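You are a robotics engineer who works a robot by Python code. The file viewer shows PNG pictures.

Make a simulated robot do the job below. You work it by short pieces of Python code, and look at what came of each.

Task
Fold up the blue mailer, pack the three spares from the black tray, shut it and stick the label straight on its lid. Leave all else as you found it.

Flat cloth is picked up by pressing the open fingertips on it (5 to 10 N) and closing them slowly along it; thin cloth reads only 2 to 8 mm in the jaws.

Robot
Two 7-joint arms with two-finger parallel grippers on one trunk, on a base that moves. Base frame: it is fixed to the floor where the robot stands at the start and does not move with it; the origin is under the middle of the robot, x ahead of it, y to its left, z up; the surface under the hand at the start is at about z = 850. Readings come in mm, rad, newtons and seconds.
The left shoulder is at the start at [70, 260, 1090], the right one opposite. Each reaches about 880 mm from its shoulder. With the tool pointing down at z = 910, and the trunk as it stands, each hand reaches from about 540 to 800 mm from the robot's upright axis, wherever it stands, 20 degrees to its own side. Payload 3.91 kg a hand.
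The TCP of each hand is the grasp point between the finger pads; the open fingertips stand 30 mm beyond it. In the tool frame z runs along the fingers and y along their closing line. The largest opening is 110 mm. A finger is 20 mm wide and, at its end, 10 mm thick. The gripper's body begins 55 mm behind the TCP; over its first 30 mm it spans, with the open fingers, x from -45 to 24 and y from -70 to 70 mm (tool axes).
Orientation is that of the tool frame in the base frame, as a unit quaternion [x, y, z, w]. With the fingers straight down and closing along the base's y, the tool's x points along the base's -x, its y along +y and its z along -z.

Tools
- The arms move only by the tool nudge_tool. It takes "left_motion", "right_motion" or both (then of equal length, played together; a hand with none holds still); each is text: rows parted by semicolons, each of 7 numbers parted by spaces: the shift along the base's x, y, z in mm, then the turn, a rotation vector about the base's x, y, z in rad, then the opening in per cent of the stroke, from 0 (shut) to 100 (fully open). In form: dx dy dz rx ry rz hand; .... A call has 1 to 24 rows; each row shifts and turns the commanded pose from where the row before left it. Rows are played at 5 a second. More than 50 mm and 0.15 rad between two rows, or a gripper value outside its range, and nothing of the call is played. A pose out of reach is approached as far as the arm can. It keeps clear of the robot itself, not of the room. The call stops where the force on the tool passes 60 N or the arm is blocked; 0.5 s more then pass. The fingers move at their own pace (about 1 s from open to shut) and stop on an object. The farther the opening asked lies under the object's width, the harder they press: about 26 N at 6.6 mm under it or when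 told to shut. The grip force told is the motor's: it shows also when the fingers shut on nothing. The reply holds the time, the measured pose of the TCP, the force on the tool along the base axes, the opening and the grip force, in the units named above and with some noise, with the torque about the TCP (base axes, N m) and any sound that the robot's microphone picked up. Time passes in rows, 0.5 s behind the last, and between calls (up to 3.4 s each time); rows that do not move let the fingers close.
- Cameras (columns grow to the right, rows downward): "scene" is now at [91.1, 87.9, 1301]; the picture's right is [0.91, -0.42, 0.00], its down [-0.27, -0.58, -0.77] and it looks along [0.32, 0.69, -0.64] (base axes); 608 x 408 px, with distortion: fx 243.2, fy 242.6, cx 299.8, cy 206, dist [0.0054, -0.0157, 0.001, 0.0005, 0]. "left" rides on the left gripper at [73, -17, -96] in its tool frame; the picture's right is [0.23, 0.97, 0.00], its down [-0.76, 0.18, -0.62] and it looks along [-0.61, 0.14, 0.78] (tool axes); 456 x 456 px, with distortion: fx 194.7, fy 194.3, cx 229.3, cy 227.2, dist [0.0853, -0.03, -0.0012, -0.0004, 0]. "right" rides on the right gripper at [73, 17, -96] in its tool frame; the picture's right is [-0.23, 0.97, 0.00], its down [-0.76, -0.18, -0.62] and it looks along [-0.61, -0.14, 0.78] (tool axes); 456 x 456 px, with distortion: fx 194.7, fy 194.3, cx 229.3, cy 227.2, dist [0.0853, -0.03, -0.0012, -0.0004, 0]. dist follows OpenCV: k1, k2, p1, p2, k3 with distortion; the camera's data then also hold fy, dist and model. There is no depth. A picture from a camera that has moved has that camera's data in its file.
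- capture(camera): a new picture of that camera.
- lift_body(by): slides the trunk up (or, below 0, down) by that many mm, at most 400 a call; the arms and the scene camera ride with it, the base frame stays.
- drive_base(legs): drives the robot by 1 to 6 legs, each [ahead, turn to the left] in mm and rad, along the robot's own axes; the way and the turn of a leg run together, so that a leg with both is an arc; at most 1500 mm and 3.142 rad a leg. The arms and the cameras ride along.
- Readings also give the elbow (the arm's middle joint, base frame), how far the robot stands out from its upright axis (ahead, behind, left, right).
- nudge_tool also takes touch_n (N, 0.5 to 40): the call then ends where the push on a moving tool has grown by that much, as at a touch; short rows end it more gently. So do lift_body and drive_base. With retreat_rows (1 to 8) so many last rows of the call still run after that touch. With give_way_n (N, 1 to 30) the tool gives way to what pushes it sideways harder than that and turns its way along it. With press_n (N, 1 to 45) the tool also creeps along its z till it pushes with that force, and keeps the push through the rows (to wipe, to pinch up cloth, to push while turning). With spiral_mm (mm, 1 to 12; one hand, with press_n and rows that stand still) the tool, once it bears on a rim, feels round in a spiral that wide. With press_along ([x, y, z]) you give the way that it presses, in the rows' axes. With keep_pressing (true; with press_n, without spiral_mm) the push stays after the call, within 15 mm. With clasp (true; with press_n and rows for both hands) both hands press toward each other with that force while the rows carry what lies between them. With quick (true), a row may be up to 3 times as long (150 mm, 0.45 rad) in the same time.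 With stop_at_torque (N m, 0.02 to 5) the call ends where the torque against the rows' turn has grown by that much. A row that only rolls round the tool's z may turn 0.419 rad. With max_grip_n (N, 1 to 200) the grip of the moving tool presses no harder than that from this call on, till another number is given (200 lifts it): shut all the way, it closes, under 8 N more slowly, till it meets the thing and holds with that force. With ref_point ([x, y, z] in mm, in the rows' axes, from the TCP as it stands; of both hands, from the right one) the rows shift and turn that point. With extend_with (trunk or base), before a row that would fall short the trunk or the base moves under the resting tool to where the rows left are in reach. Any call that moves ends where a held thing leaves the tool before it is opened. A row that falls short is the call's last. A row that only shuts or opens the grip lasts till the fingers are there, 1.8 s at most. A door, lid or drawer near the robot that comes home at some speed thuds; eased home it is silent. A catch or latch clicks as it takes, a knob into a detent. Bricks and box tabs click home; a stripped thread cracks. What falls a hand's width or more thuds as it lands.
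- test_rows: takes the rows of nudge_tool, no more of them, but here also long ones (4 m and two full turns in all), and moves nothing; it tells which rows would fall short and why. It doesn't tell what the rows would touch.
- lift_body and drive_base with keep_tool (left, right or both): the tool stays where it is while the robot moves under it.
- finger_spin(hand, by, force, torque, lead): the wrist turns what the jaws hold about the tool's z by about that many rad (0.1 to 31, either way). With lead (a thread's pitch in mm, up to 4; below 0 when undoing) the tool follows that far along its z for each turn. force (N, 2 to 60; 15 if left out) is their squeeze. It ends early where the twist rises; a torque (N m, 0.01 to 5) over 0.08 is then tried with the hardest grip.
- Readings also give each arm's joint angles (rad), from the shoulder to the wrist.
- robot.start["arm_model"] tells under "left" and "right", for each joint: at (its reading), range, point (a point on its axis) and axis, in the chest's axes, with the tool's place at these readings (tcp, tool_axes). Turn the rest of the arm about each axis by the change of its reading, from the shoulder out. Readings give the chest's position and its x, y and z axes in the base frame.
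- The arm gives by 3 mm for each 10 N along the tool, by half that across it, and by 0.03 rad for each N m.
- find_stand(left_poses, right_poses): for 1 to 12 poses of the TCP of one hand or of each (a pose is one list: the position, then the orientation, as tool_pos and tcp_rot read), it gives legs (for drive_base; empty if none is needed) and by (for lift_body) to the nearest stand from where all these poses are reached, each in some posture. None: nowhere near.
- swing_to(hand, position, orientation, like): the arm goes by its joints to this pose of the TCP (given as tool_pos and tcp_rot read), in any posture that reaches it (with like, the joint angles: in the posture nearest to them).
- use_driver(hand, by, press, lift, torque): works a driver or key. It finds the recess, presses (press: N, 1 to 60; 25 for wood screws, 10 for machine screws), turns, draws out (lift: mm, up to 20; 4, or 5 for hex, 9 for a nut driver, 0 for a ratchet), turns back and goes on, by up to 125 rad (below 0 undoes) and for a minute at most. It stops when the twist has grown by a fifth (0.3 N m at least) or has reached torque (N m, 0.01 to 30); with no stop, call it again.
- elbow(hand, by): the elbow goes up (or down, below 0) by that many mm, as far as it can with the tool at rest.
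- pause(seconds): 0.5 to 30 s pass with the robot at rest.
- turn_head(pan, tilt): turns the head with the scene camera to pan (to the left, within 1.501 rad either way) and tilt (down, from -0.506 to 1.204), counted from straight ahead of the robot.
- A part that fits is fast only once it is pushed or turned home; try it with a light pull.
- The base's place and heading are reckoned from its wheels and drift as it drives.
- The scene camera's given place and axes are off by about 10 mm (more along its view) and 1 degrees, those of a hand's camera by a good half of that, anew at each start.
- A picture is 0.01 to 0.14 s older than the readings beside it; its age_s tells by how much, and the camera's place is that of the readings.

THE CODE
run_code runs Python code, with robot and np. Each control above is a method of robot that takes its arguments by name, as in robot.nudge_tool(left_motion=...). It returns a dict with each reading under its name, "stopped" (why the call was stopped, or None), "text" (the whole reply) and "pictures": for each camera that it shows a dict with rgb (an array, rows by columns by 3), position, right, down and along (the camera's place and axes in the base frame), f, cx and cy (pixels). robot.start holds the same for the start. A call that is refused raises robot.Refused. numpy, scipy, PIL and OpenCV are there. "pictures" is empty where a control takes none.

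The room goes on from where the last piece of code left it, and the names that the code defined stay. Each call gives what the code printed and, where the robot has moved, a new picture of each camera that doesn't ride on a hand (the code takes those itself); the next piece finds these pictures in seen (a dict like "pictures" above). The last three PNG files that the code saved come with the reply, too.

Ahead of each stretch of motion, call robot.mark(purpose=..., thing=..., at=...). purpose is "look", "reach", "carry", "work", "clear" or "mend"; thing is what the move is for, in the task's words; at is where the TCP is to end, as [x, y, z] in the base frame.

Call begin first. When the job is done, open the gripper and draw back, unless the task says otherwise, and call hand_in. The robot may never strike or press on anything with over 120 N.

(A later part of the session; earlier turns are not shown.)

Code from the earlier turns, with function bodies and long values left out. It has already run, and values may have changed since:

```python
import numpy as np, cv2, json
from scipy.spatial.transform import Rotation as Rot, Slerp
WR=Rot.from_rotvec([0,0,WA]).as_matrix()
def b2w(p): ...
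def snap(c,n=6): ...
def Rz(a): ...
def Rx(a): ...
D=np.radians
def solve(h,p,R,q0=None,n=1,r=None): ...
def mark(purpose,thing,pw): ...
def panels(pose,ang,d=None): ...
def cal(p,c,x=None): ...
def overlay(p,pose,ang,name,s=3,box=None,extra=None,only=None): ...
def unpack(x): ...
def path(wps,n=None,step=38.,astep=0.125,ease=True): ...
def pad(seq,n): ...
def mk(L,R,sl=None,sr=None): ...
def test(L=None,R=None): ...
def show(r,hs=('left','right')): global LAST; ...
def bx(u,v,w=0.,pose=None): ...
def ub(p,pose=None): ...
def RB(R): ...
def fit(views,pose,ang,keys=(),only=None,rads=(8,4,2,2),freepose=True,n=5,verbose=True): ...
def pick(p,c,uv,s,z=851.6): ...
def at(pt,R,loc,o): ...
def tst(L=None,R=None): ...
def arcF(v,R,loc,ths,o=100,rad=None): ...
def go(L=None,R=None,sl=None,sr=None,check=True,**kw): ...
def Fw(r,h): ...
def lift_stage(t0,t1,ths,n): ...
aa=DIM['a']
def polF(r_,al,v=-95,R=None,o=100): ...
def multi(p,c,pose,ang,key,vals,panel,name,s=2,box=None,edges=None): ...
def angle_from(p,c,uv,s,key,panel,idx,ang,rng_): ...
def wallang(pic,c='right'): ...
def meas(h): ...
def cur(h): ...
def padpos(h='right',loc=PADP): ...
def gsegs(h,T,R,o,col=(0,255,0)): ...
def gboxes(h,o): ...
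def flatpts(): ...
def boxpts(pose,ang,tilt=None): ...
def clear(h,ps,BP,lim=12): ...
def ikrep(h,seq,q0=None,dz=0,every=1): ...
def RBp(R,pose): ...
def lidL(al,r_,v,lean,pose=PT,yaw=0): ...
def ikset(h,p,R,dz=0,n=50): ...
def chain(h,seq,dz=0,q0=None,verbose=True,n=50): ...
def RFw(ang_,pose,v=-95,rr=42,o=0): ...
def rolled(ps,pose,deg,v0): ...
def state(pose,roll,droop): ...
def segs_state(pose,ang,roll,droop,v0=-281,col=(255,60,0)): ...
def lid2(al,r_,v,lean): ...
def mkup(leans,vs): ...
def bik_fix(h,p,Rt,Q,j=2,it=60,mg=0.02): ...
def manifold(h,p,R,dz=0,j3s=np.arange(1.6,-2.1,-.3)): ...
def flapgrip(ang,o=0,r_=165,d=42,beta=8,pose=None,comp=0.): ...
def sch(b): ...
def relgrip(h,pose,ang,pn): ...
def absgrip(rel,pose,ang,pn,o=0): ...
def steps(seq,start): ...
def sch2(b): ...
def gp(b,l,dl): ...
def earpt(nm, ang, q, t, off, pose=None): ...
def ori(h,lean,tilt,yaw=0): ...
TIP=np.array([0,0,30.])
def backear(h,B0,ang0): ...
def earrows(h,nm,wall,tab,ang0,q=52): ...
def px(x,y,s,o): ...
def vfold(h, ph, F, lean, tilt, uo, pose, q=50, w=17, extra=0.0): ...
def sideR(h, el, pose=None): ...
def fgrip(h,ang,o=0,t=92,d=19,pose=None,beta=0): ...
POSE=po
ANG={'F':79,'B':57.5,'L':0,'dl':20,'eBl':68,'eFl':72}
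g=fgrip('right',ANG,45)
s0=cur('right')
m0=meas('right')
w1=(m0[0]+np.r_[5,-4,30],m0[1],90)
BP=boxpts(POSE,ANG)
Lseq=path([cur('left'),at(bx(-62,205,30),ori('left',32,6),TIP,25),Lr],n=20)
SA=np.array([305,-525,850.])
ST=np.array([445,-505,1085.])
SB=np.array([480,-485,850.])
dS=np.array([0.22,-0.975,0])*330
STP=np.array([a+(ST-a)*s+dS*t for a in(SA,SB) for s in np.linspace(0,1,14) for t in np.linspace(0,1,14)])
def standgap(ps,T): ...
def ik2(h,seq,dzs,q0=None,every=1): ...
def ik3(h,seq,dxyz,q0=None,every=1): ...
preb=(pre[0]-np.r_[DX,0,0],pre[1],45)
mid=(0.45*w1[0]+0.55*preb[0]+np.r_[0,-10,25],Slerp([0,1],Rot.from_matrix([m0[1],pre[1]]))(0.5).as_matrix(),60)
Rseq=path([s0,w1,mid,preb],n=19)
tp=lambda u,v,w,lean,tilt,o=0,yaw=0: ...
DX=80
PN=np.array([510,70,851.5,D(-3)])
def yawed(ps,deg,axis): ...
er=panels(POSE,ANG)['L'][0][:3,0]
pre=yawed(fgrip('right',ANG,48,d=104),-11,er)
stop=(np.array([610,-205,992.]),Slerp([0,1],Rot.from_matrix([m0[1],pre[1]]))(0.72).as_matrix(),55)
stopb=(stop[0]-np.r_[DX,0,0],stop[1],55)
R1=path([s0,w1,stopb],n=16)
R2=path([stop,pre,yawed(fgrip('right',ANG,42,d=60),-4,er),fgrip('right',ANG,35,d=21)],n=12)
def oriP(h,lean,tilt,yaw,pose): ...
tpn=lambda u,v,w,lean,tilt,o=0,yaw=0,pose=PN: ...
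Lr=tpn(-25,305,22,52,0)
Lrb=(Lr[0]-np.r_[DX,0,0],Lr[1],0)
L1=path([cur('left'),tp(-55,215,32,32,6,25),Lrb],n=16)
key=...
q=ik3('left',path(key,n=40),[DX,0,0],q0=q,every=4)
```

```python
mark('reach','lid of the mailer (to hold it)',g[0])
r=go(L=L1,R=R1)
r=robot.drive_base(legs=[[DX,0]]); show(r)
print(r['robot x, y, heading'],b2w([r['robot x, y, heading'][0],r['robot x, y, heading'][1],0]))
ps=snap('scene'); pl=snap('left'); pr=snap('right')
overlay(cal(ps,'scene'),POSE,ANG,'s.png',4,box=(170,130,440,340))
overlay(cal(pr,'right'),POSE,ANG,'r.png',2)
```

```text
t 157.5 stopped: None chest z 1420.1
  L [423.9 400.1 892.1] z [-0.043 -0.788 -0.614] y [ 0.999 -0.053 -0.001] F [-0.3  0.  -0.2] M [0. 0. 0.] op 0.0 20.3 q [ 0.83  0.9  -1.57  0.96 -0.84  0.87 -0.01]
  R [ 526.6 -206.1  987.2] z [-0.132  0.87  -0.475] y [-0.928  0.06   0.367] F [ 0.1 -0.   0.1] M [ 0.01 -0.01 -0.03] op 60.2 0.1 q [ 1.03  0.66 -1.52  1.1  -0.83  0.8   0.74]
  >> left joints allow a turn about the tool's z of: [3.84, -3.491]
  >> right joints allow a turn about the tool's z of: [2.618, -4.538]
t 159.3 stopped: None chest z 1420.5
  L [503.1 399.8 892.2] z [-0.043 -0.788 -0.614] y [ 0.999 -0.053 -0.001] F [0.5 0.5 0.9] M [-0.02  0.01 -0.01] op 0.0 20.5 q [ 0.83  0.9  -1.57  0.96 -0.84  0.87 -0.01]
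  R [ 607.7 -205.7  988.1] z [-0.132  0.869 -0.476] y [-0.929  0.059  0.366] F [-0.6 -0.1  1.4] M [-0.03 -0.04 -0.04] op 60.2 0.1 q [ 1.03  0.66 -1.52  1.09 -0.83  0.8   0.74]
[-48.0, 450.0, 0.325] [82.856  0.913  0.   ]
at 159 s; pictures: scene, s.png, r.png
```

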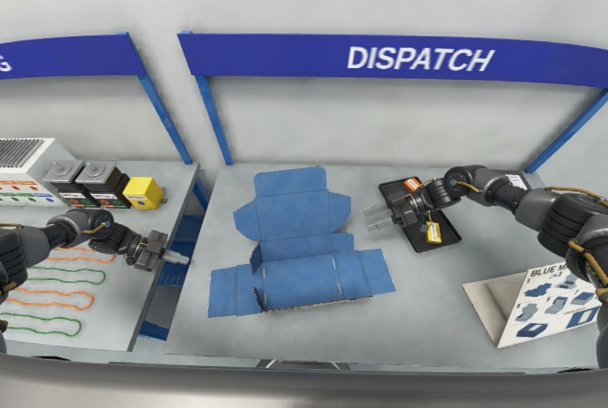

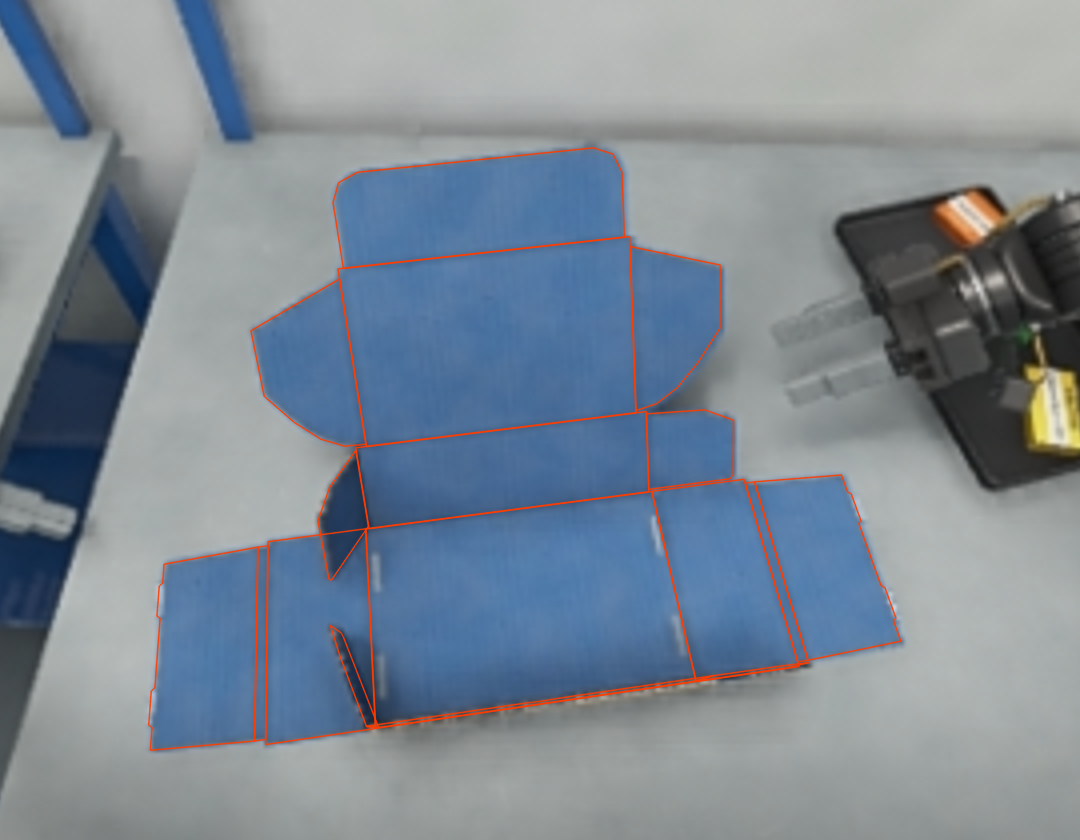

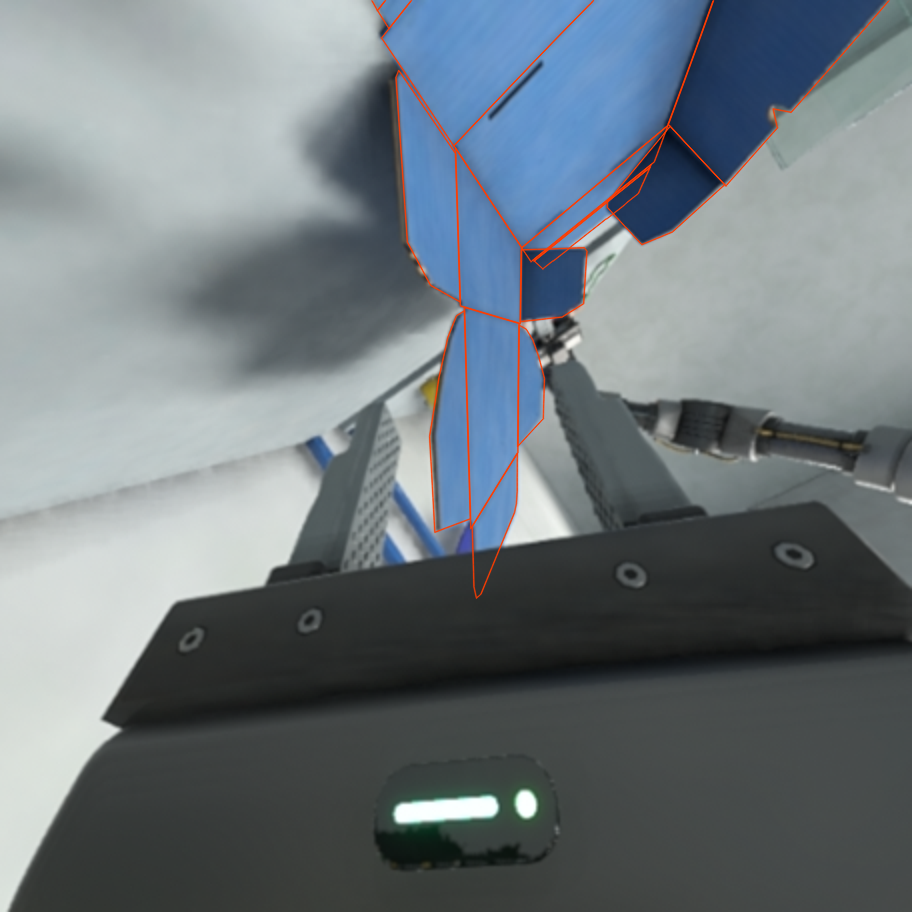

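```python
po,an=fit([('scene',ps),('right',pr)],POSE,ANG,keys=('B','L','F','eFl','eBl','dl'),rads=(4,2,2))
POSE=po; ANG=an
er=panels(POSE,ANG)['L'][0][:3,0]
pre=yawed(fgrip('right',ANG,48,d=104),-11,er); g=fgrip('right',ANG,30,d=20)
R2=path([cur('right'),pre,yawed(fgrip('right',ANG,42,d=60),-4,er),g],n=12)
print(steps(R2,cur('right')),clear('right',g,boxpts(POSE,ANG)))
r=go(R=R2)
pr=snap('right'); overlay(cal(pr,'right'),POSE,ANG,'r.png',2)
M=panels(POSE,ANG)['L'][0]; T,R,_=meas('right'); print(M[:3,:3].T@(T-M[:3,3])-[aa+76.5,0,0],(M[:3,:3].T@R).round(3))
```

```text
fit [123, 66] rms 0.52 [457.5  13.4 851.5] yaw 9.27 {'B': 60.2, 'L': -3.1, 'F': 80.6, 'eFl': 64.5, 'eBl': 65.7, 'dl': 15.3}
(np.float64(23.879291196686584), 0.06796209322148218) table 63(cam) body/dr:6
t 162.7 stopped: None chest z 1421.0
  L [503.8 401.9 891. ] z [-0.042 -0.789 -0.613] y [ 0.999 -0.052 -0.002] F [ 0.1  0.6 -0.3] M [-0.02 -0.02  0.01] op 0.0 20.0 q [ 0.83  0.9  -1.57  0.96 -0.84  0.87 -0.01]
  R [641.7 -88.  994.6] z [-0.157  0.988 -0.004] y [-0.828 -0.129  0.546] F [ 0.8 -0.6 -0.7] M [-0.01  0.01  0.01] op 32.4 0.1 q [ 0.96  0.23 -1.59  0.47 -0.58  1.44  0.95]
  >> right joints allow a turn about the tool's z of: [2.094, -5.061]
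[  91.876 -129.777   -0.689] [[-1.     0.003 -0.001]
 [-0.001  0.006  1.   ]
 [ 0.003  1.    -0.006]]
at 163 s; pictures: scene, r.png
```

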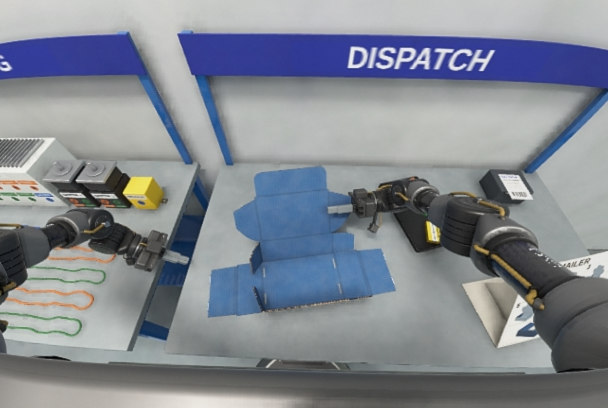

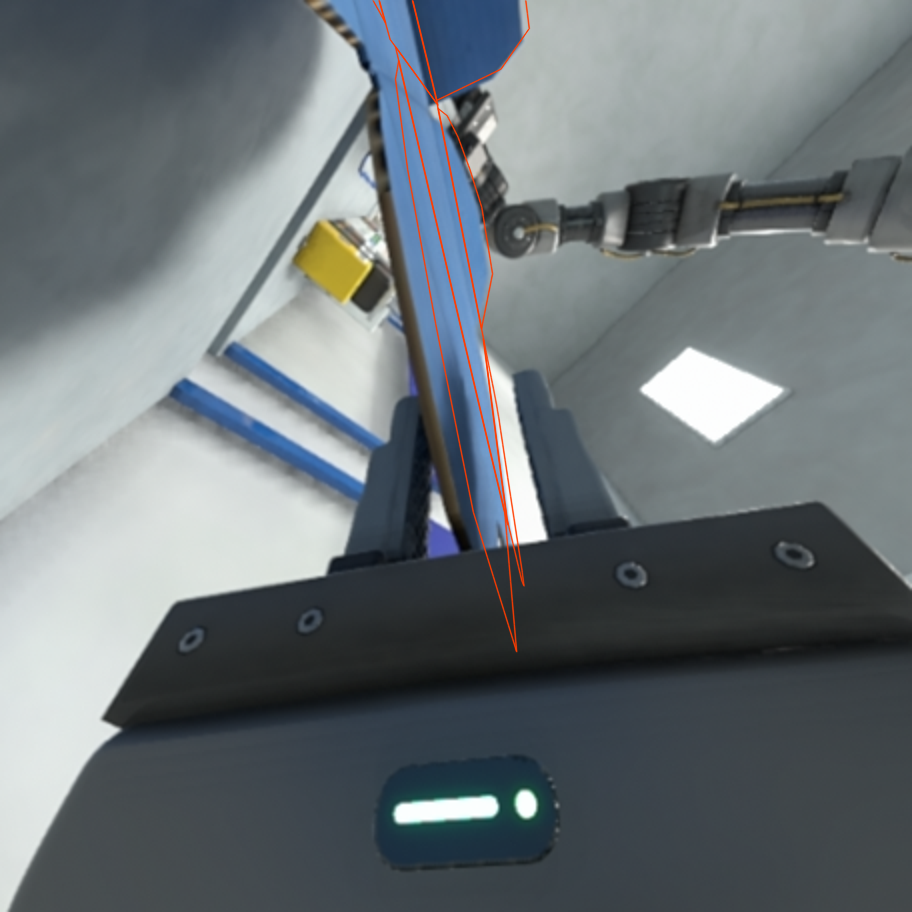

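```python
c=cur('right'); nL=M[:3,2]
r=go(R=[(c[0]-2*nL,c[1],0)]*3,check=False)
ps=snap('scene'); pr=snap('right'); pl=snap('left')
po,an=fit([('scene',ps),('left',pl)],POSE,{**ANG,'eFl':70,'eBl':68},keys=('B','L','F','eFl','eBl','dl'),rads=(4,2,2))
overlay(cal(pr,'right'),po,an,'r.png',2); overlay(cal(pl,'left'),po,an,'l.png',2)
overlay(cal(ps,'scene'),po,an,'s.png',4,box=(170,130,440,340))
M=panels(po,an)['L'][0]; T,R,_=meas('right'); print(M[:3,:3].T@(T-M[:3,3])-[aa+76.5,0,0],(M[:3,:3].T@R).round(3))
```

```text
t 163.3 stopped: None chest z 1420.9
  L [503.9 401.9 891.1] z [-0.042 -0.789 -0.613] y [ 0.999 -0.052 -0.002] F [-0.3 -0.2 -0.6] M [-0.03 -0.05  0.01] op 0.0 20.3 q [ 0.83  0.9  -1.57  0.96 -0.84  0.87 -0.01]
  R [643.8 -88.6 994.5] z [-0.156  0.988 -0.004] y [-0.829 -0.129  0.545] F [ 0.2 -0.1 -0.2] M [ 0.03 -0.02 -0.06] op 3.0 26.4 q [ 0.96  0.22 -1.6   0.45 -0.57  1.45  0.96]
  >> right joints allow a turn about the tool's z of: [2.094, -5.061]
fit [116, 50] rms 0.37 [457.8  13.1 851.5] yaw 9.34 {'B': 57.6, 'L': -0.4, 'F': 80.2, 'eFl': 67.1, 'eBl': 71.3, 'dl': 19.4}
[  92.569 -130.536    1.03 ] [[-1.     0.004  0.001]
 [ 0.001  0.008  1.   ]
 [ 0.004  1.    -0.008]]
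at 163 s; pictures: scene, r.png, l.png, s.png
```

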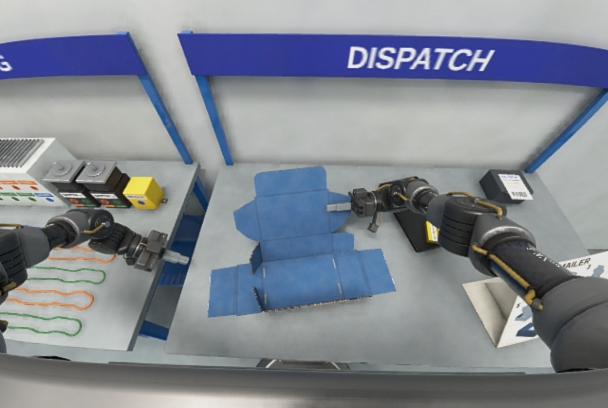

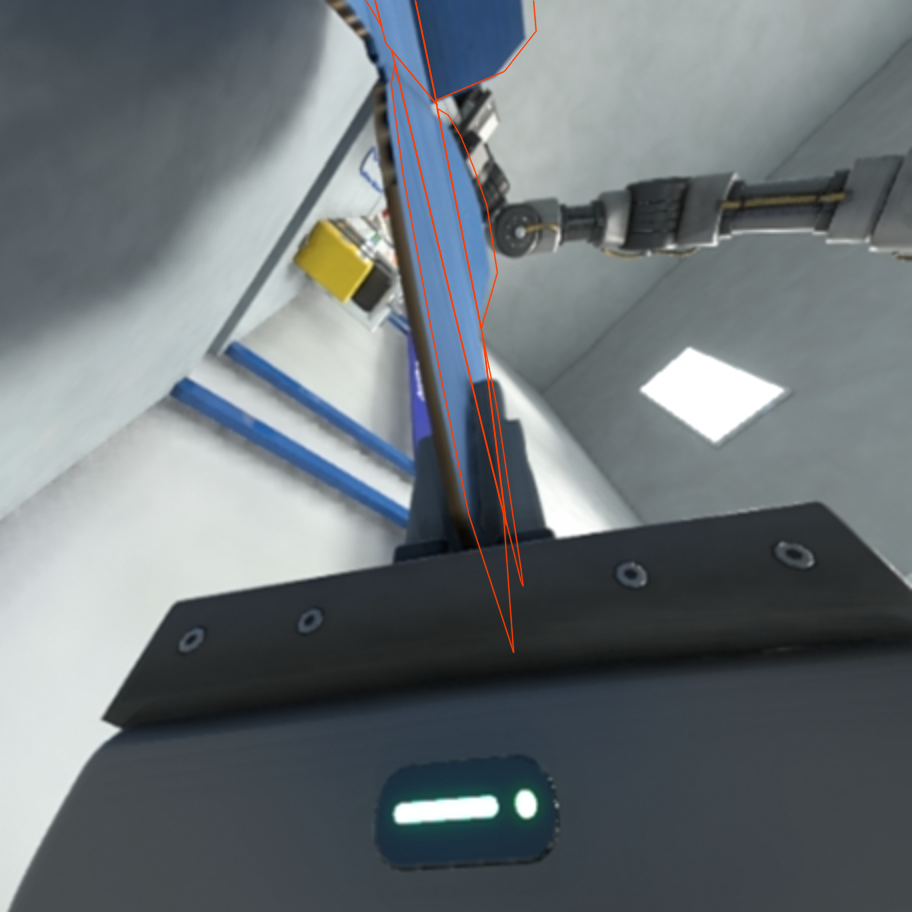

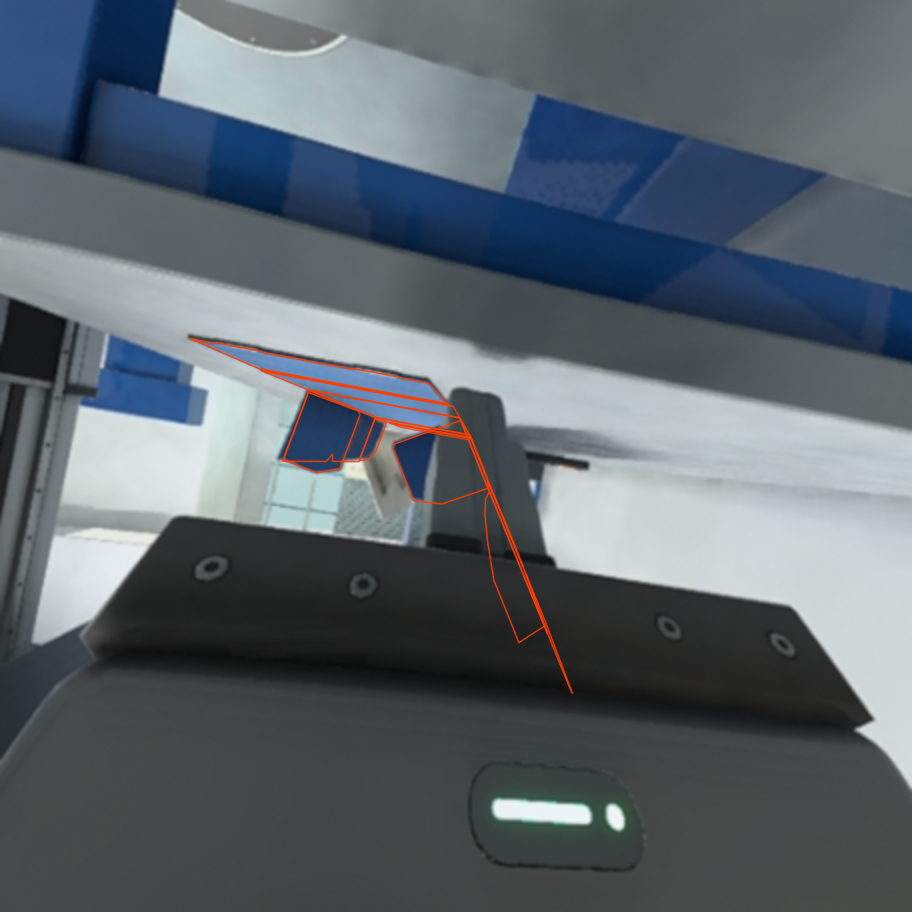

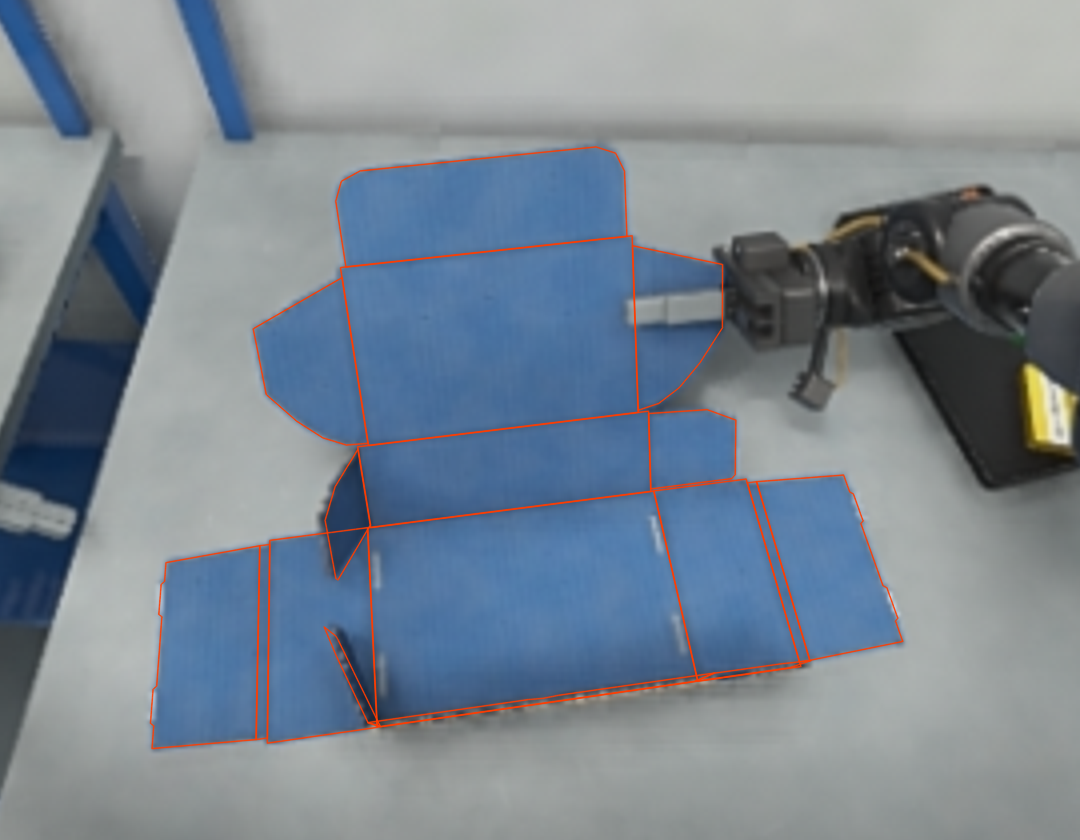

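```python
POSE=po; ANG={**an,'eFl':70,'eBl':68}
relR=relgrip('right',POSE,ANG,'L')
seq=[]
for s in (0.04,0.12,0.24,0.38,0.52,0.66,0.79,0.9,0.97,1):
    p_=POSE+(PN-POSE)*s; a_={**ANG,'B':ANG['B']+(70-ANG['B'])*s,'L':ANG['L']+(-2-ANG['L'])*s}
    seq.append(rolled(absgrip(relR,p_,a_,'L'),p_,7.5*min(1,s*1.6),-281))
print(steps(seq,cur('right')))
mark('carry','blue mailer (tip up its left side)',seq[-1][0])
r=go(R=seq)
ps=snap('scene'); pl=snap('left')
A7={**ANG,'B':70,'L':-2}
def rolledsegs(pose,ang,deg,v0,only=None):
    c=bx(0,v0,-1.5,pose); Rr=Rz(pose[3])@Rx(D(deg))@Rz(-pose[3]); ex=[]
    for n,(M,X,fr) in panels(pose,ang).items():
        if only and n not in only: continue
        X=(X-c)@Rr.T+c; ex+=[(X[i],X[(i+1)%len(X)],(255,60,0)) for i in range(len(X))]
    return ex
ex=rolledsegs(PN,A7,7.5,-281)
overlay(cal(pl,'left'),None,None,'l.png',2,extra=ex); overlay(cal(ps,'scene'),None,None,'s.png',4,box=(150,110,420,320),extra=ex)
```

```text
(np.float64(6.822449238401851), 0.051087113224017995)
t 165.6 stopped: None chest z 1421.0
  L [503.9 401.9 891.1] z [-0.042 -0.789 -0.613] y [ 0.999 -0.052 -0.002] F [-0.3  0.5 -0.3] M [ 0.03 -0.    0.  ] op 0.0 20.5 q [ 0.83  0.9  -1.57  0.96 -0.84  0.87 -0.01]
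  R [ 639.3  -89.6 1026.2] z [0.052 0.99  0.132] y [-0.927 -0.001  0.376] F [ 0.1  0.2 -1.3] M [-0.19  0.04  0.  ] op 2.7 26.2 q [ 0.75  0.41 -1.09  0.88 -0.67  1.08  0.74]
  >> right joints allow a turn about the tool's z of: [2.967, -5.411]
at 166 s; pictures: scene, l.png, s.png
```

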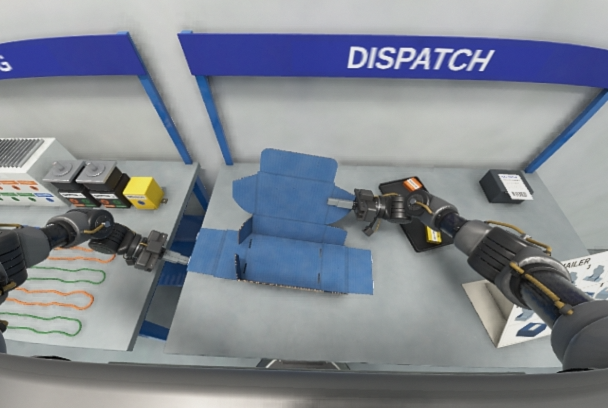

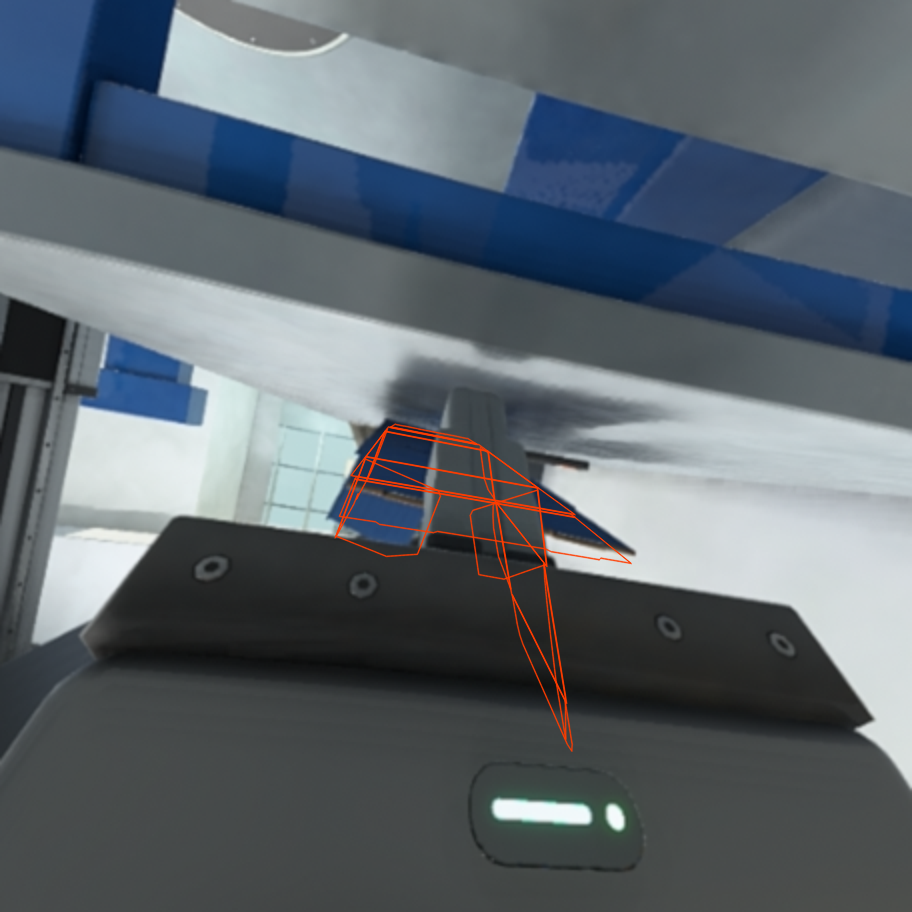

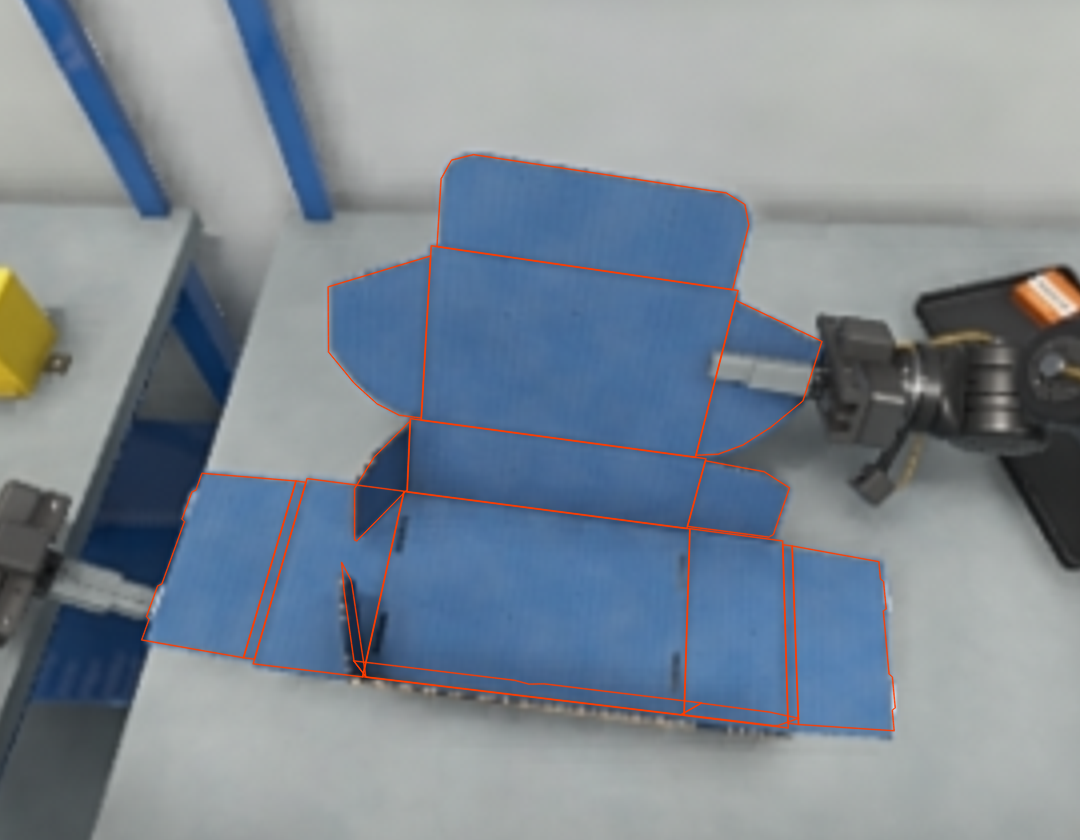

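```python
POSE=PN.copy(); ANG=A7; eu=RB(np.eye(3))[:,0]; ev=RB(np.eye(3))[:,1]
Lin=tp(-25,257,13,52,0)
Ls=pad(path([cur('left'),Lin],n=5),10)
base=absgrip(relR,POSE,ANG,'L')
Rs=[rolled(base,POSE,d,-281) for d in (7.5,7.5,7.5,7.2,6.3,4.9,3.3,1.8,0.7,0.2)]
mark('reach','left side wall of the mailer',Lin[0])
r=go(L=Ls,R=Rs)
ps=snap('scene'); pl=snap('left')
A8={**ANG,'Ol':12,'Sl':3,'Il':3}
overlay(cal(pl,'left'),POSE,A8,'l.png',2); overlay(cal(ps,'scene'),POSE,A8,'s.png',4,box=(150,110,420,320))
```

```text
t 168.0 stopped: None chest z 1421.0
  L [500.8 350.9 884.5] z [-0.042 -0.789 -0.613] y [ 0.999 -0.052 -0.002] F [-0.2  0.8 -0.9] M [ 0.   -0.02  0.  ] op 0.0 20.6 q [ 0.75  0.89 -1.46  1.11 -0.79  0.71  0.08]
  R [ 639.2  -67.3 1009.8] z [0.063 0.998 0.005] y [-0.924  0.057  0.377] F [-0.7 -1.  -0.4] M [ 0.12  0.   -0.05] op 2.7 25.9 q [ 0.74  0.4  -1.08  0.94 -0.68  0.9   0.74]
  >> left joints allow a turn about the tool's z of: [3.84, -3.316]
  >> right joints allow a turn about the tool's z of: [2.967, -5.411]
at 168 s; pictures: scene, l.png, s.png
```

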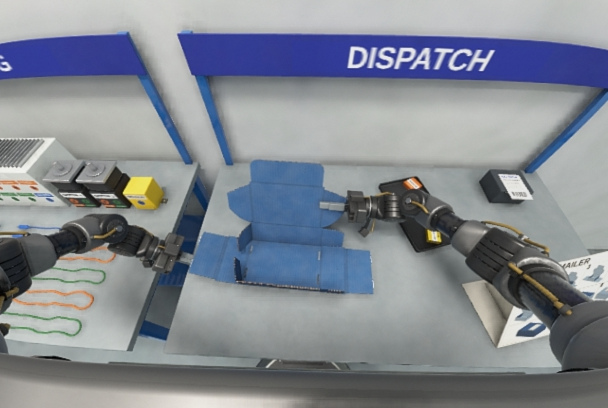

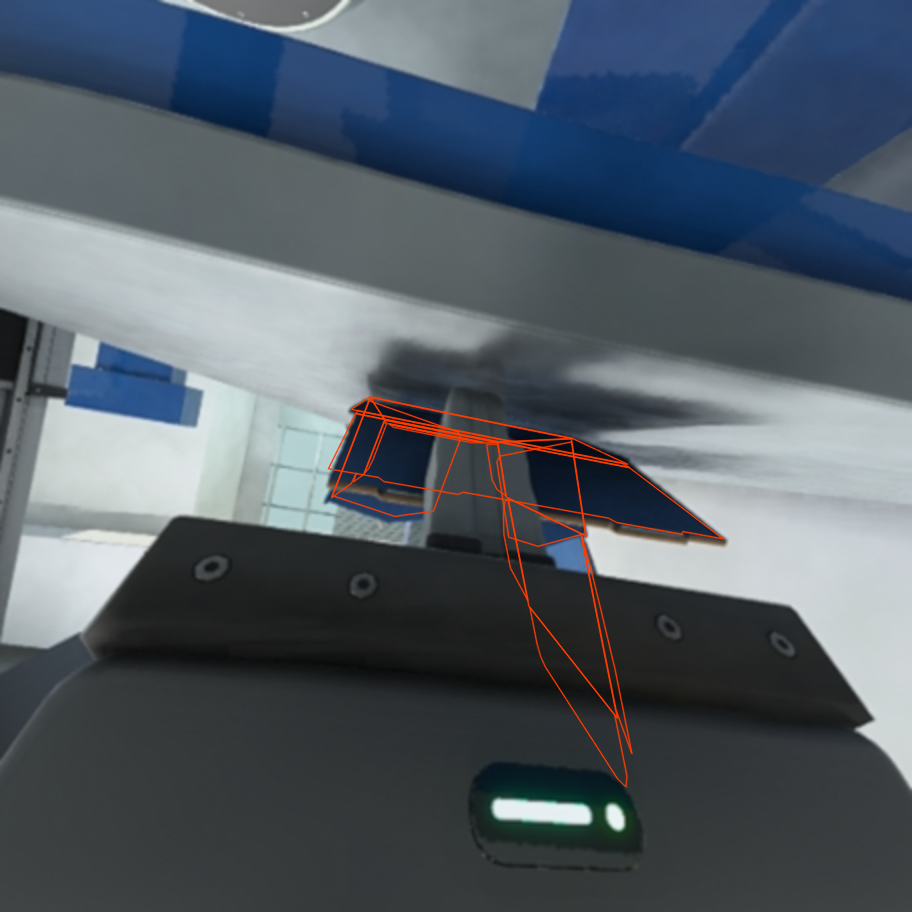

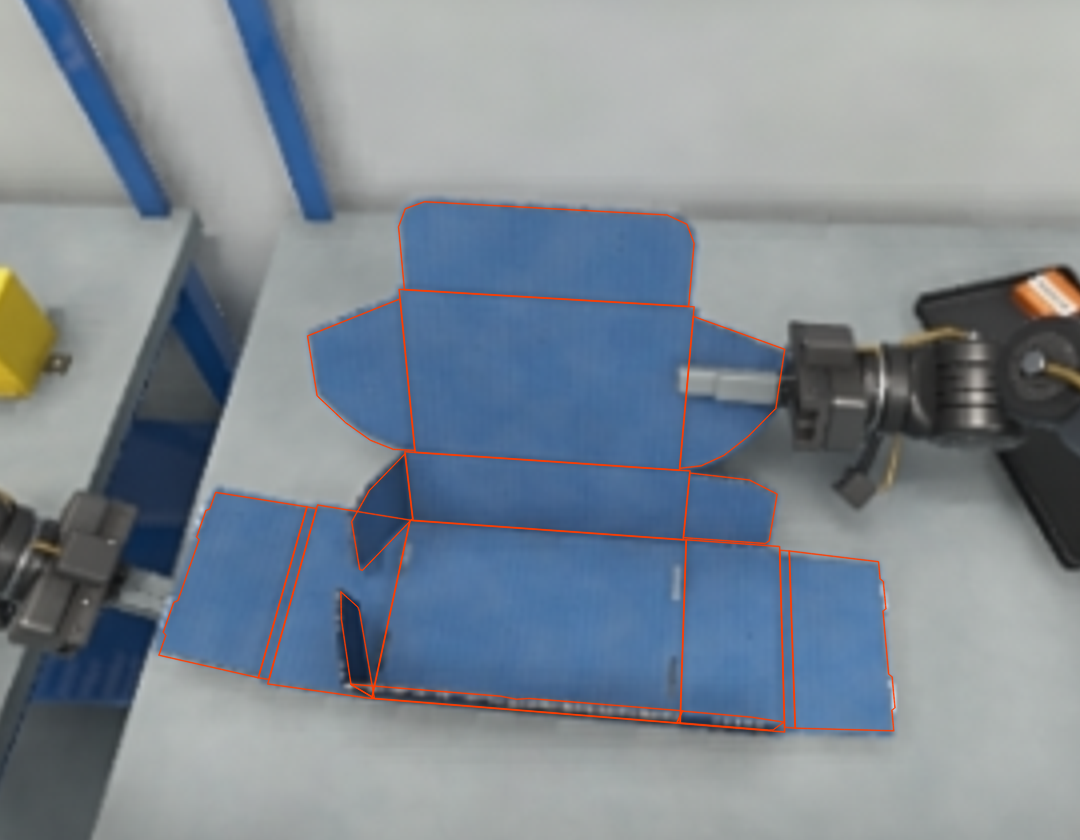

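```python
er=panels(POSE,ANG)['L'][0][:3,0]
c=cur('right')
mark('work','blue mailer (hold it down)',c[0])
r=go(R=[c]*3,check=False,press_n=10,press_along=-er,keep_pressing=True)
ps=snap('scene'); pl=snap('left')
overlay(cal(pl,'left'),POSE,A8,'l.png',4,box=(140,170,390,300)); overlay(cal(ps,'scene'),POSE,A8,'s.png',4,box=(150,110,420,320))
```

```text
t 168.8 stopped: None chest z 1420.5
  L [500.3 350.9 884.8] z [-0.04  -0.788 -0.614] y [ 0.999 -0.051 -0.   ] F [-0.4  0.4 -0.6] M [ 0.03  0.01 -0.02] op 0.0 20.5 q [ 0.75  0.89 -1.46  1.11 -0.79  0.71  0.08]
  R [ 639.3  -68.7 1008.9] z [0.063 0.998 0.009] y [-0.927  0.055  0.37 ] F [ 4.1 -1.3 11.9] M [0.03 0.04 0.  ] op 2.7 25.7 q [ 0.74  0.39 -1.09  0.93 -0.68  0.91  0.73]
  >> right joints allow a turn about the tool's z of: [2.967, -5.411]
at 169 s; pictures: scene, l.png, s.png
```

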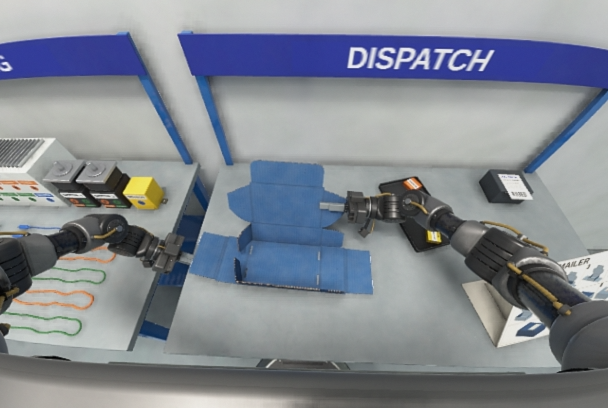

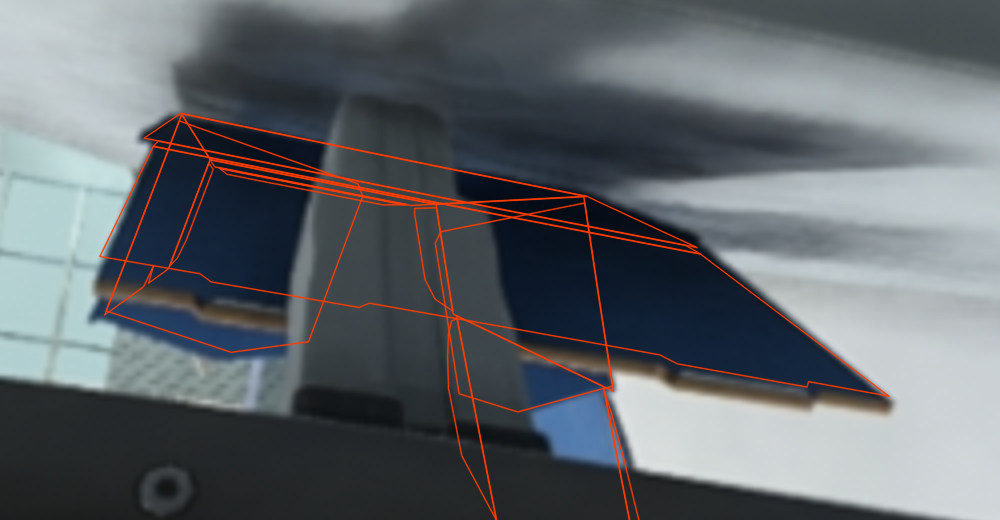

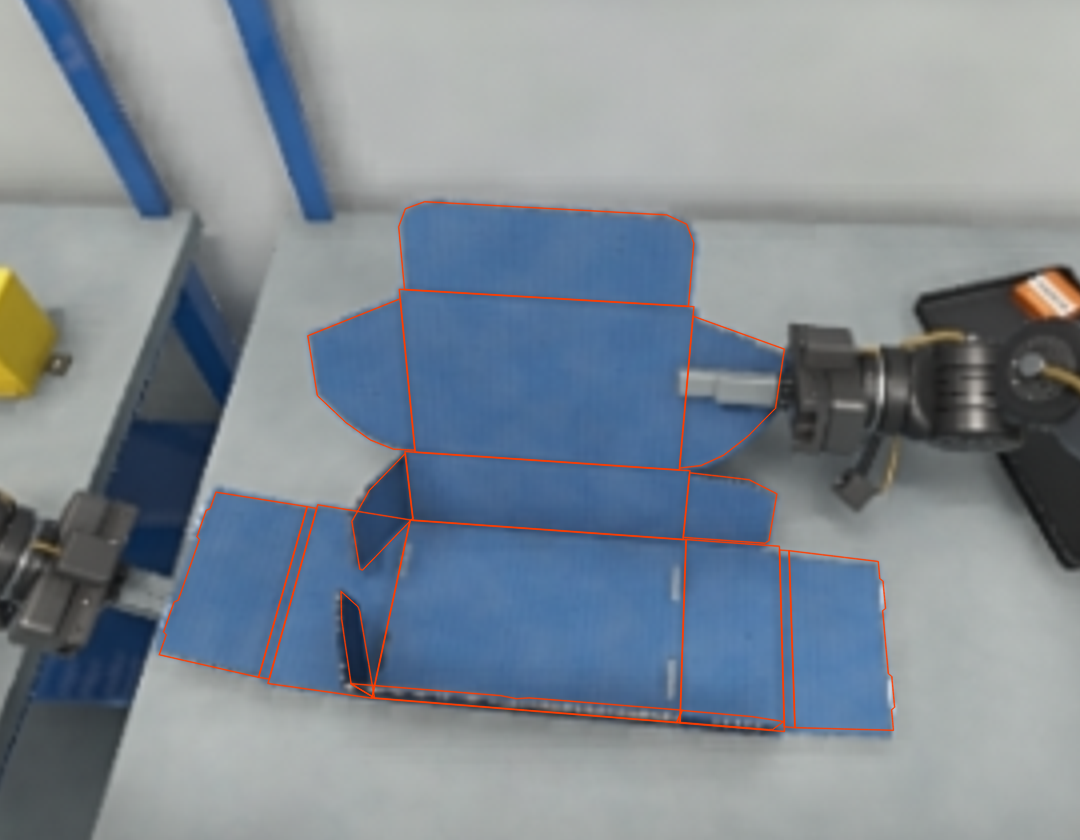

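```python
def fin(h,u,v,w,el,tilt=0,o=0,yaw=0,loc=(-10,0,30)):
    s=1 if h=='left' else -1
    return at(bx(u,s*v,w),ori(h,90-el,tilt,yaw),loc,o)
arc=lambda ph,r:(119+r*np.cos(D(ph))+1.4*np.sin(D(ph)),r*np.sin(D(ph))-1.4*np.cos(D(ph)))
pts=[(249,30,38),(245,44,38),(239,60,38),(232,76,38)]+[(*arc(ph,136),el) for ph,el in((42,38),(50,39),(58,41),(66,44),(72,46))]
seq=[fin('left',-25,v,w,el) for v,w,el in pts]
print(steps(seq,cur('left')))
mark('work','left side wall of the mailer',fin('left',-25,*arc(92,136),55)[0])
r=go(L=seq)
ps=snap('scene'); pl=snap('left')
A8={**ANG,'Ol':66,'Sl':6,'Il':6,'eFl':85,'eBl':82,'F':74}
overlay(cal(pl,'left'),POSE,A8,'l.png',2); overlay(cal(ps,'scene'),POSE,A8,'s.png',4,box=(150,110,420,320))
```

```text
(np.float64(20.315780015622966), 0.05235987755982994)
t 171.8 stopped: None chest z 1420.3
  L [493.7 261.4 994.5] z [-0.041 -0.692 -0.721] y [ 0.998 -0.057 -0.001] F [0.1 1.5 0.1] M [ 0.02 -0.01 -0.03] op 0.0 19.9 q [ 0.81  1.01 -1.27  1.77 -0.88  0.22  0.52]
  R [ 636.6  -66.9 1004.5] z [0.061 0.998 0.008] y [-0.925  0.053  0.376] F [ 2.9 -0.8  8.3] M [0.04 0.15 0.1 ] op 2.7 26.1 q [ 0.74  0.39 -1.1   0.92 -0.68  0.92  0.73]
  >> left joints allow a turn about the tool's z of: [3.665, -2.443]
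at 172 s; pictures: scene, l.png, s.png
```

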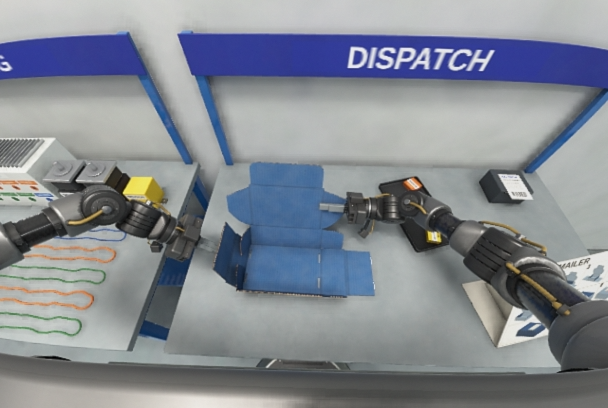

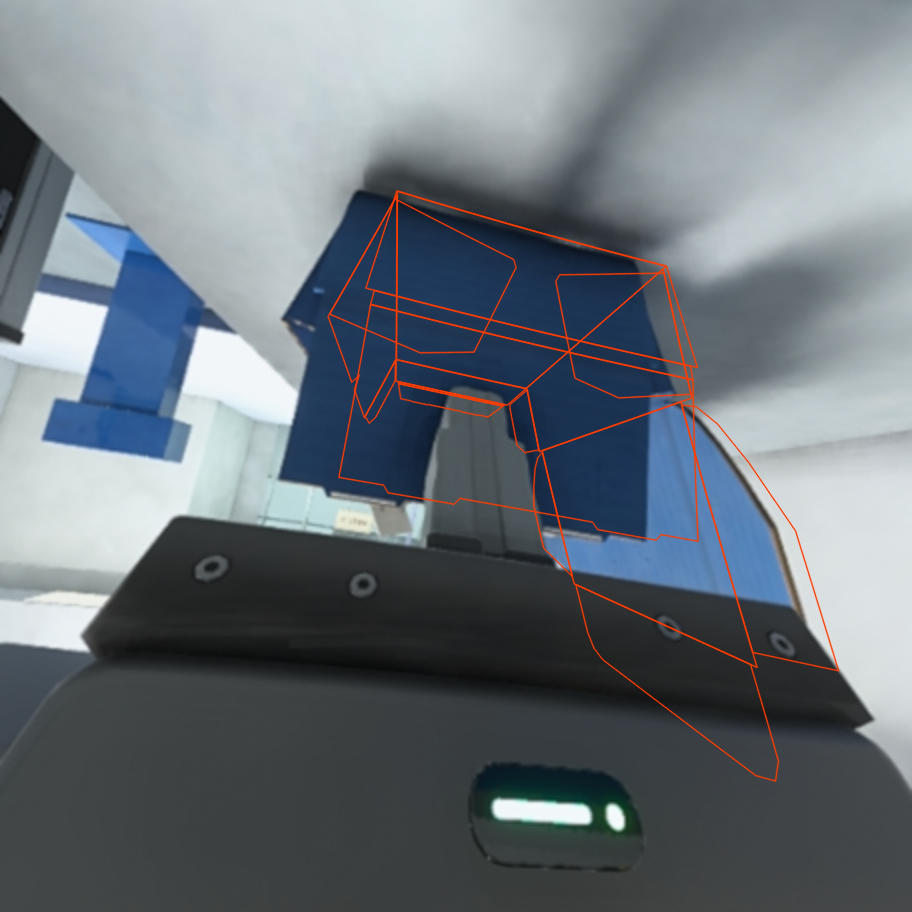

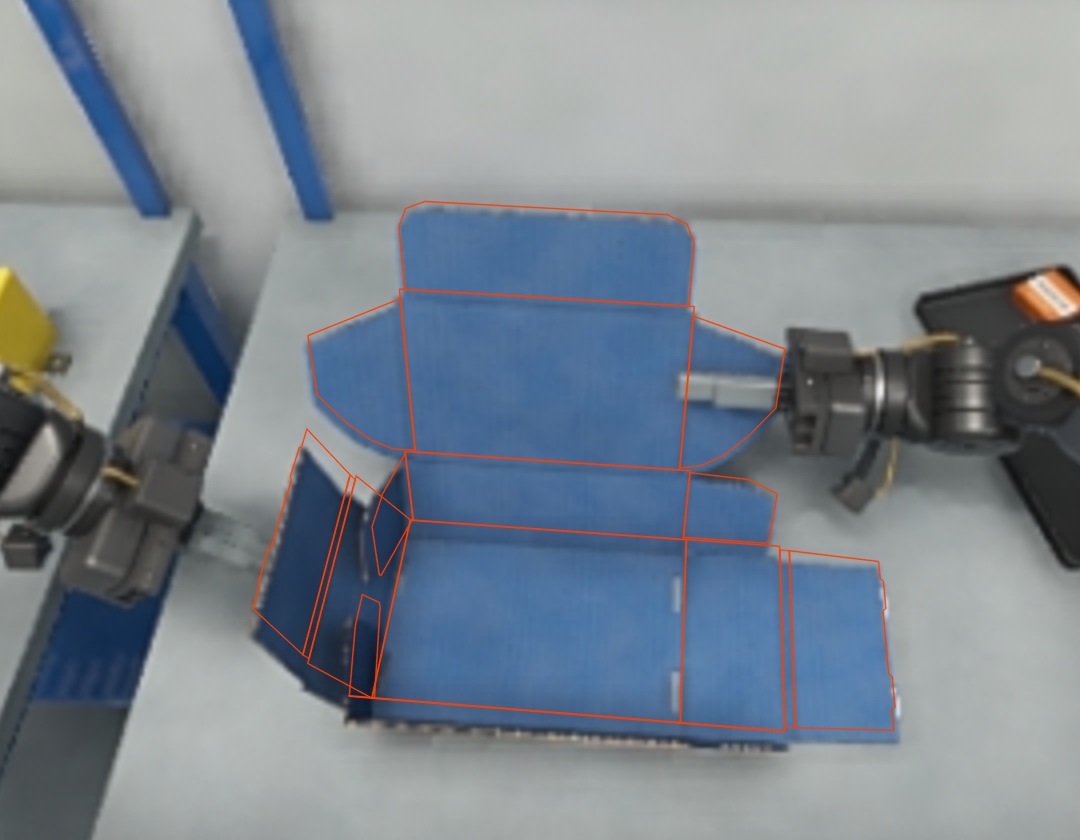

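```python
pr=snap('right')
P0=POSE+np.r_[-13,0,0,D(1.5)]; A9={**A8,'B':63,'L':5,'F':70,'Ol':64}
po,an=fit([('scene',ps),('left',pl),('right',pr)],P0,A9,keys=('B','L','F','Ol','Sl','dl'),only=['base','L','T','dr','dl','eBr','Ir','Or','Il','Ol','F','eFr'],rads=(6,4,2,2))
overlay(cal(pl,'left'),po,an,'l.png',2); overlay(cal(ps,'scene'),po,an,'s.png',4,box=(170,140,420,320)); overlay(cal(pr,'right'),po,an,'r.png',2)
M=panels(po,an)['L'][0]; T,R,_=meas('right'); print(M[:3,:3].T@(T-M[:3,3])-[aa+76.5,0,0],(M[:3,:3].T@R).round(3))
```

```text
fit [83, 15, 36] rms 0.86 [498.2  68.1 851.5] yaw -2.40 {'B': 66.9, 'L': 0.2, 'F': 74.4, 'Ol': 75.5, 'Sl': -8.6, 'dl': 21.2}
[  90.543 -129.068   -2.11 ] [[-1.    -0.013  0.015]
 [ 0.014  0.014  1.   ]
 [-0.013  1.    -0.014]]
at 172 s; pictures: l.png, s.png, r.png
```

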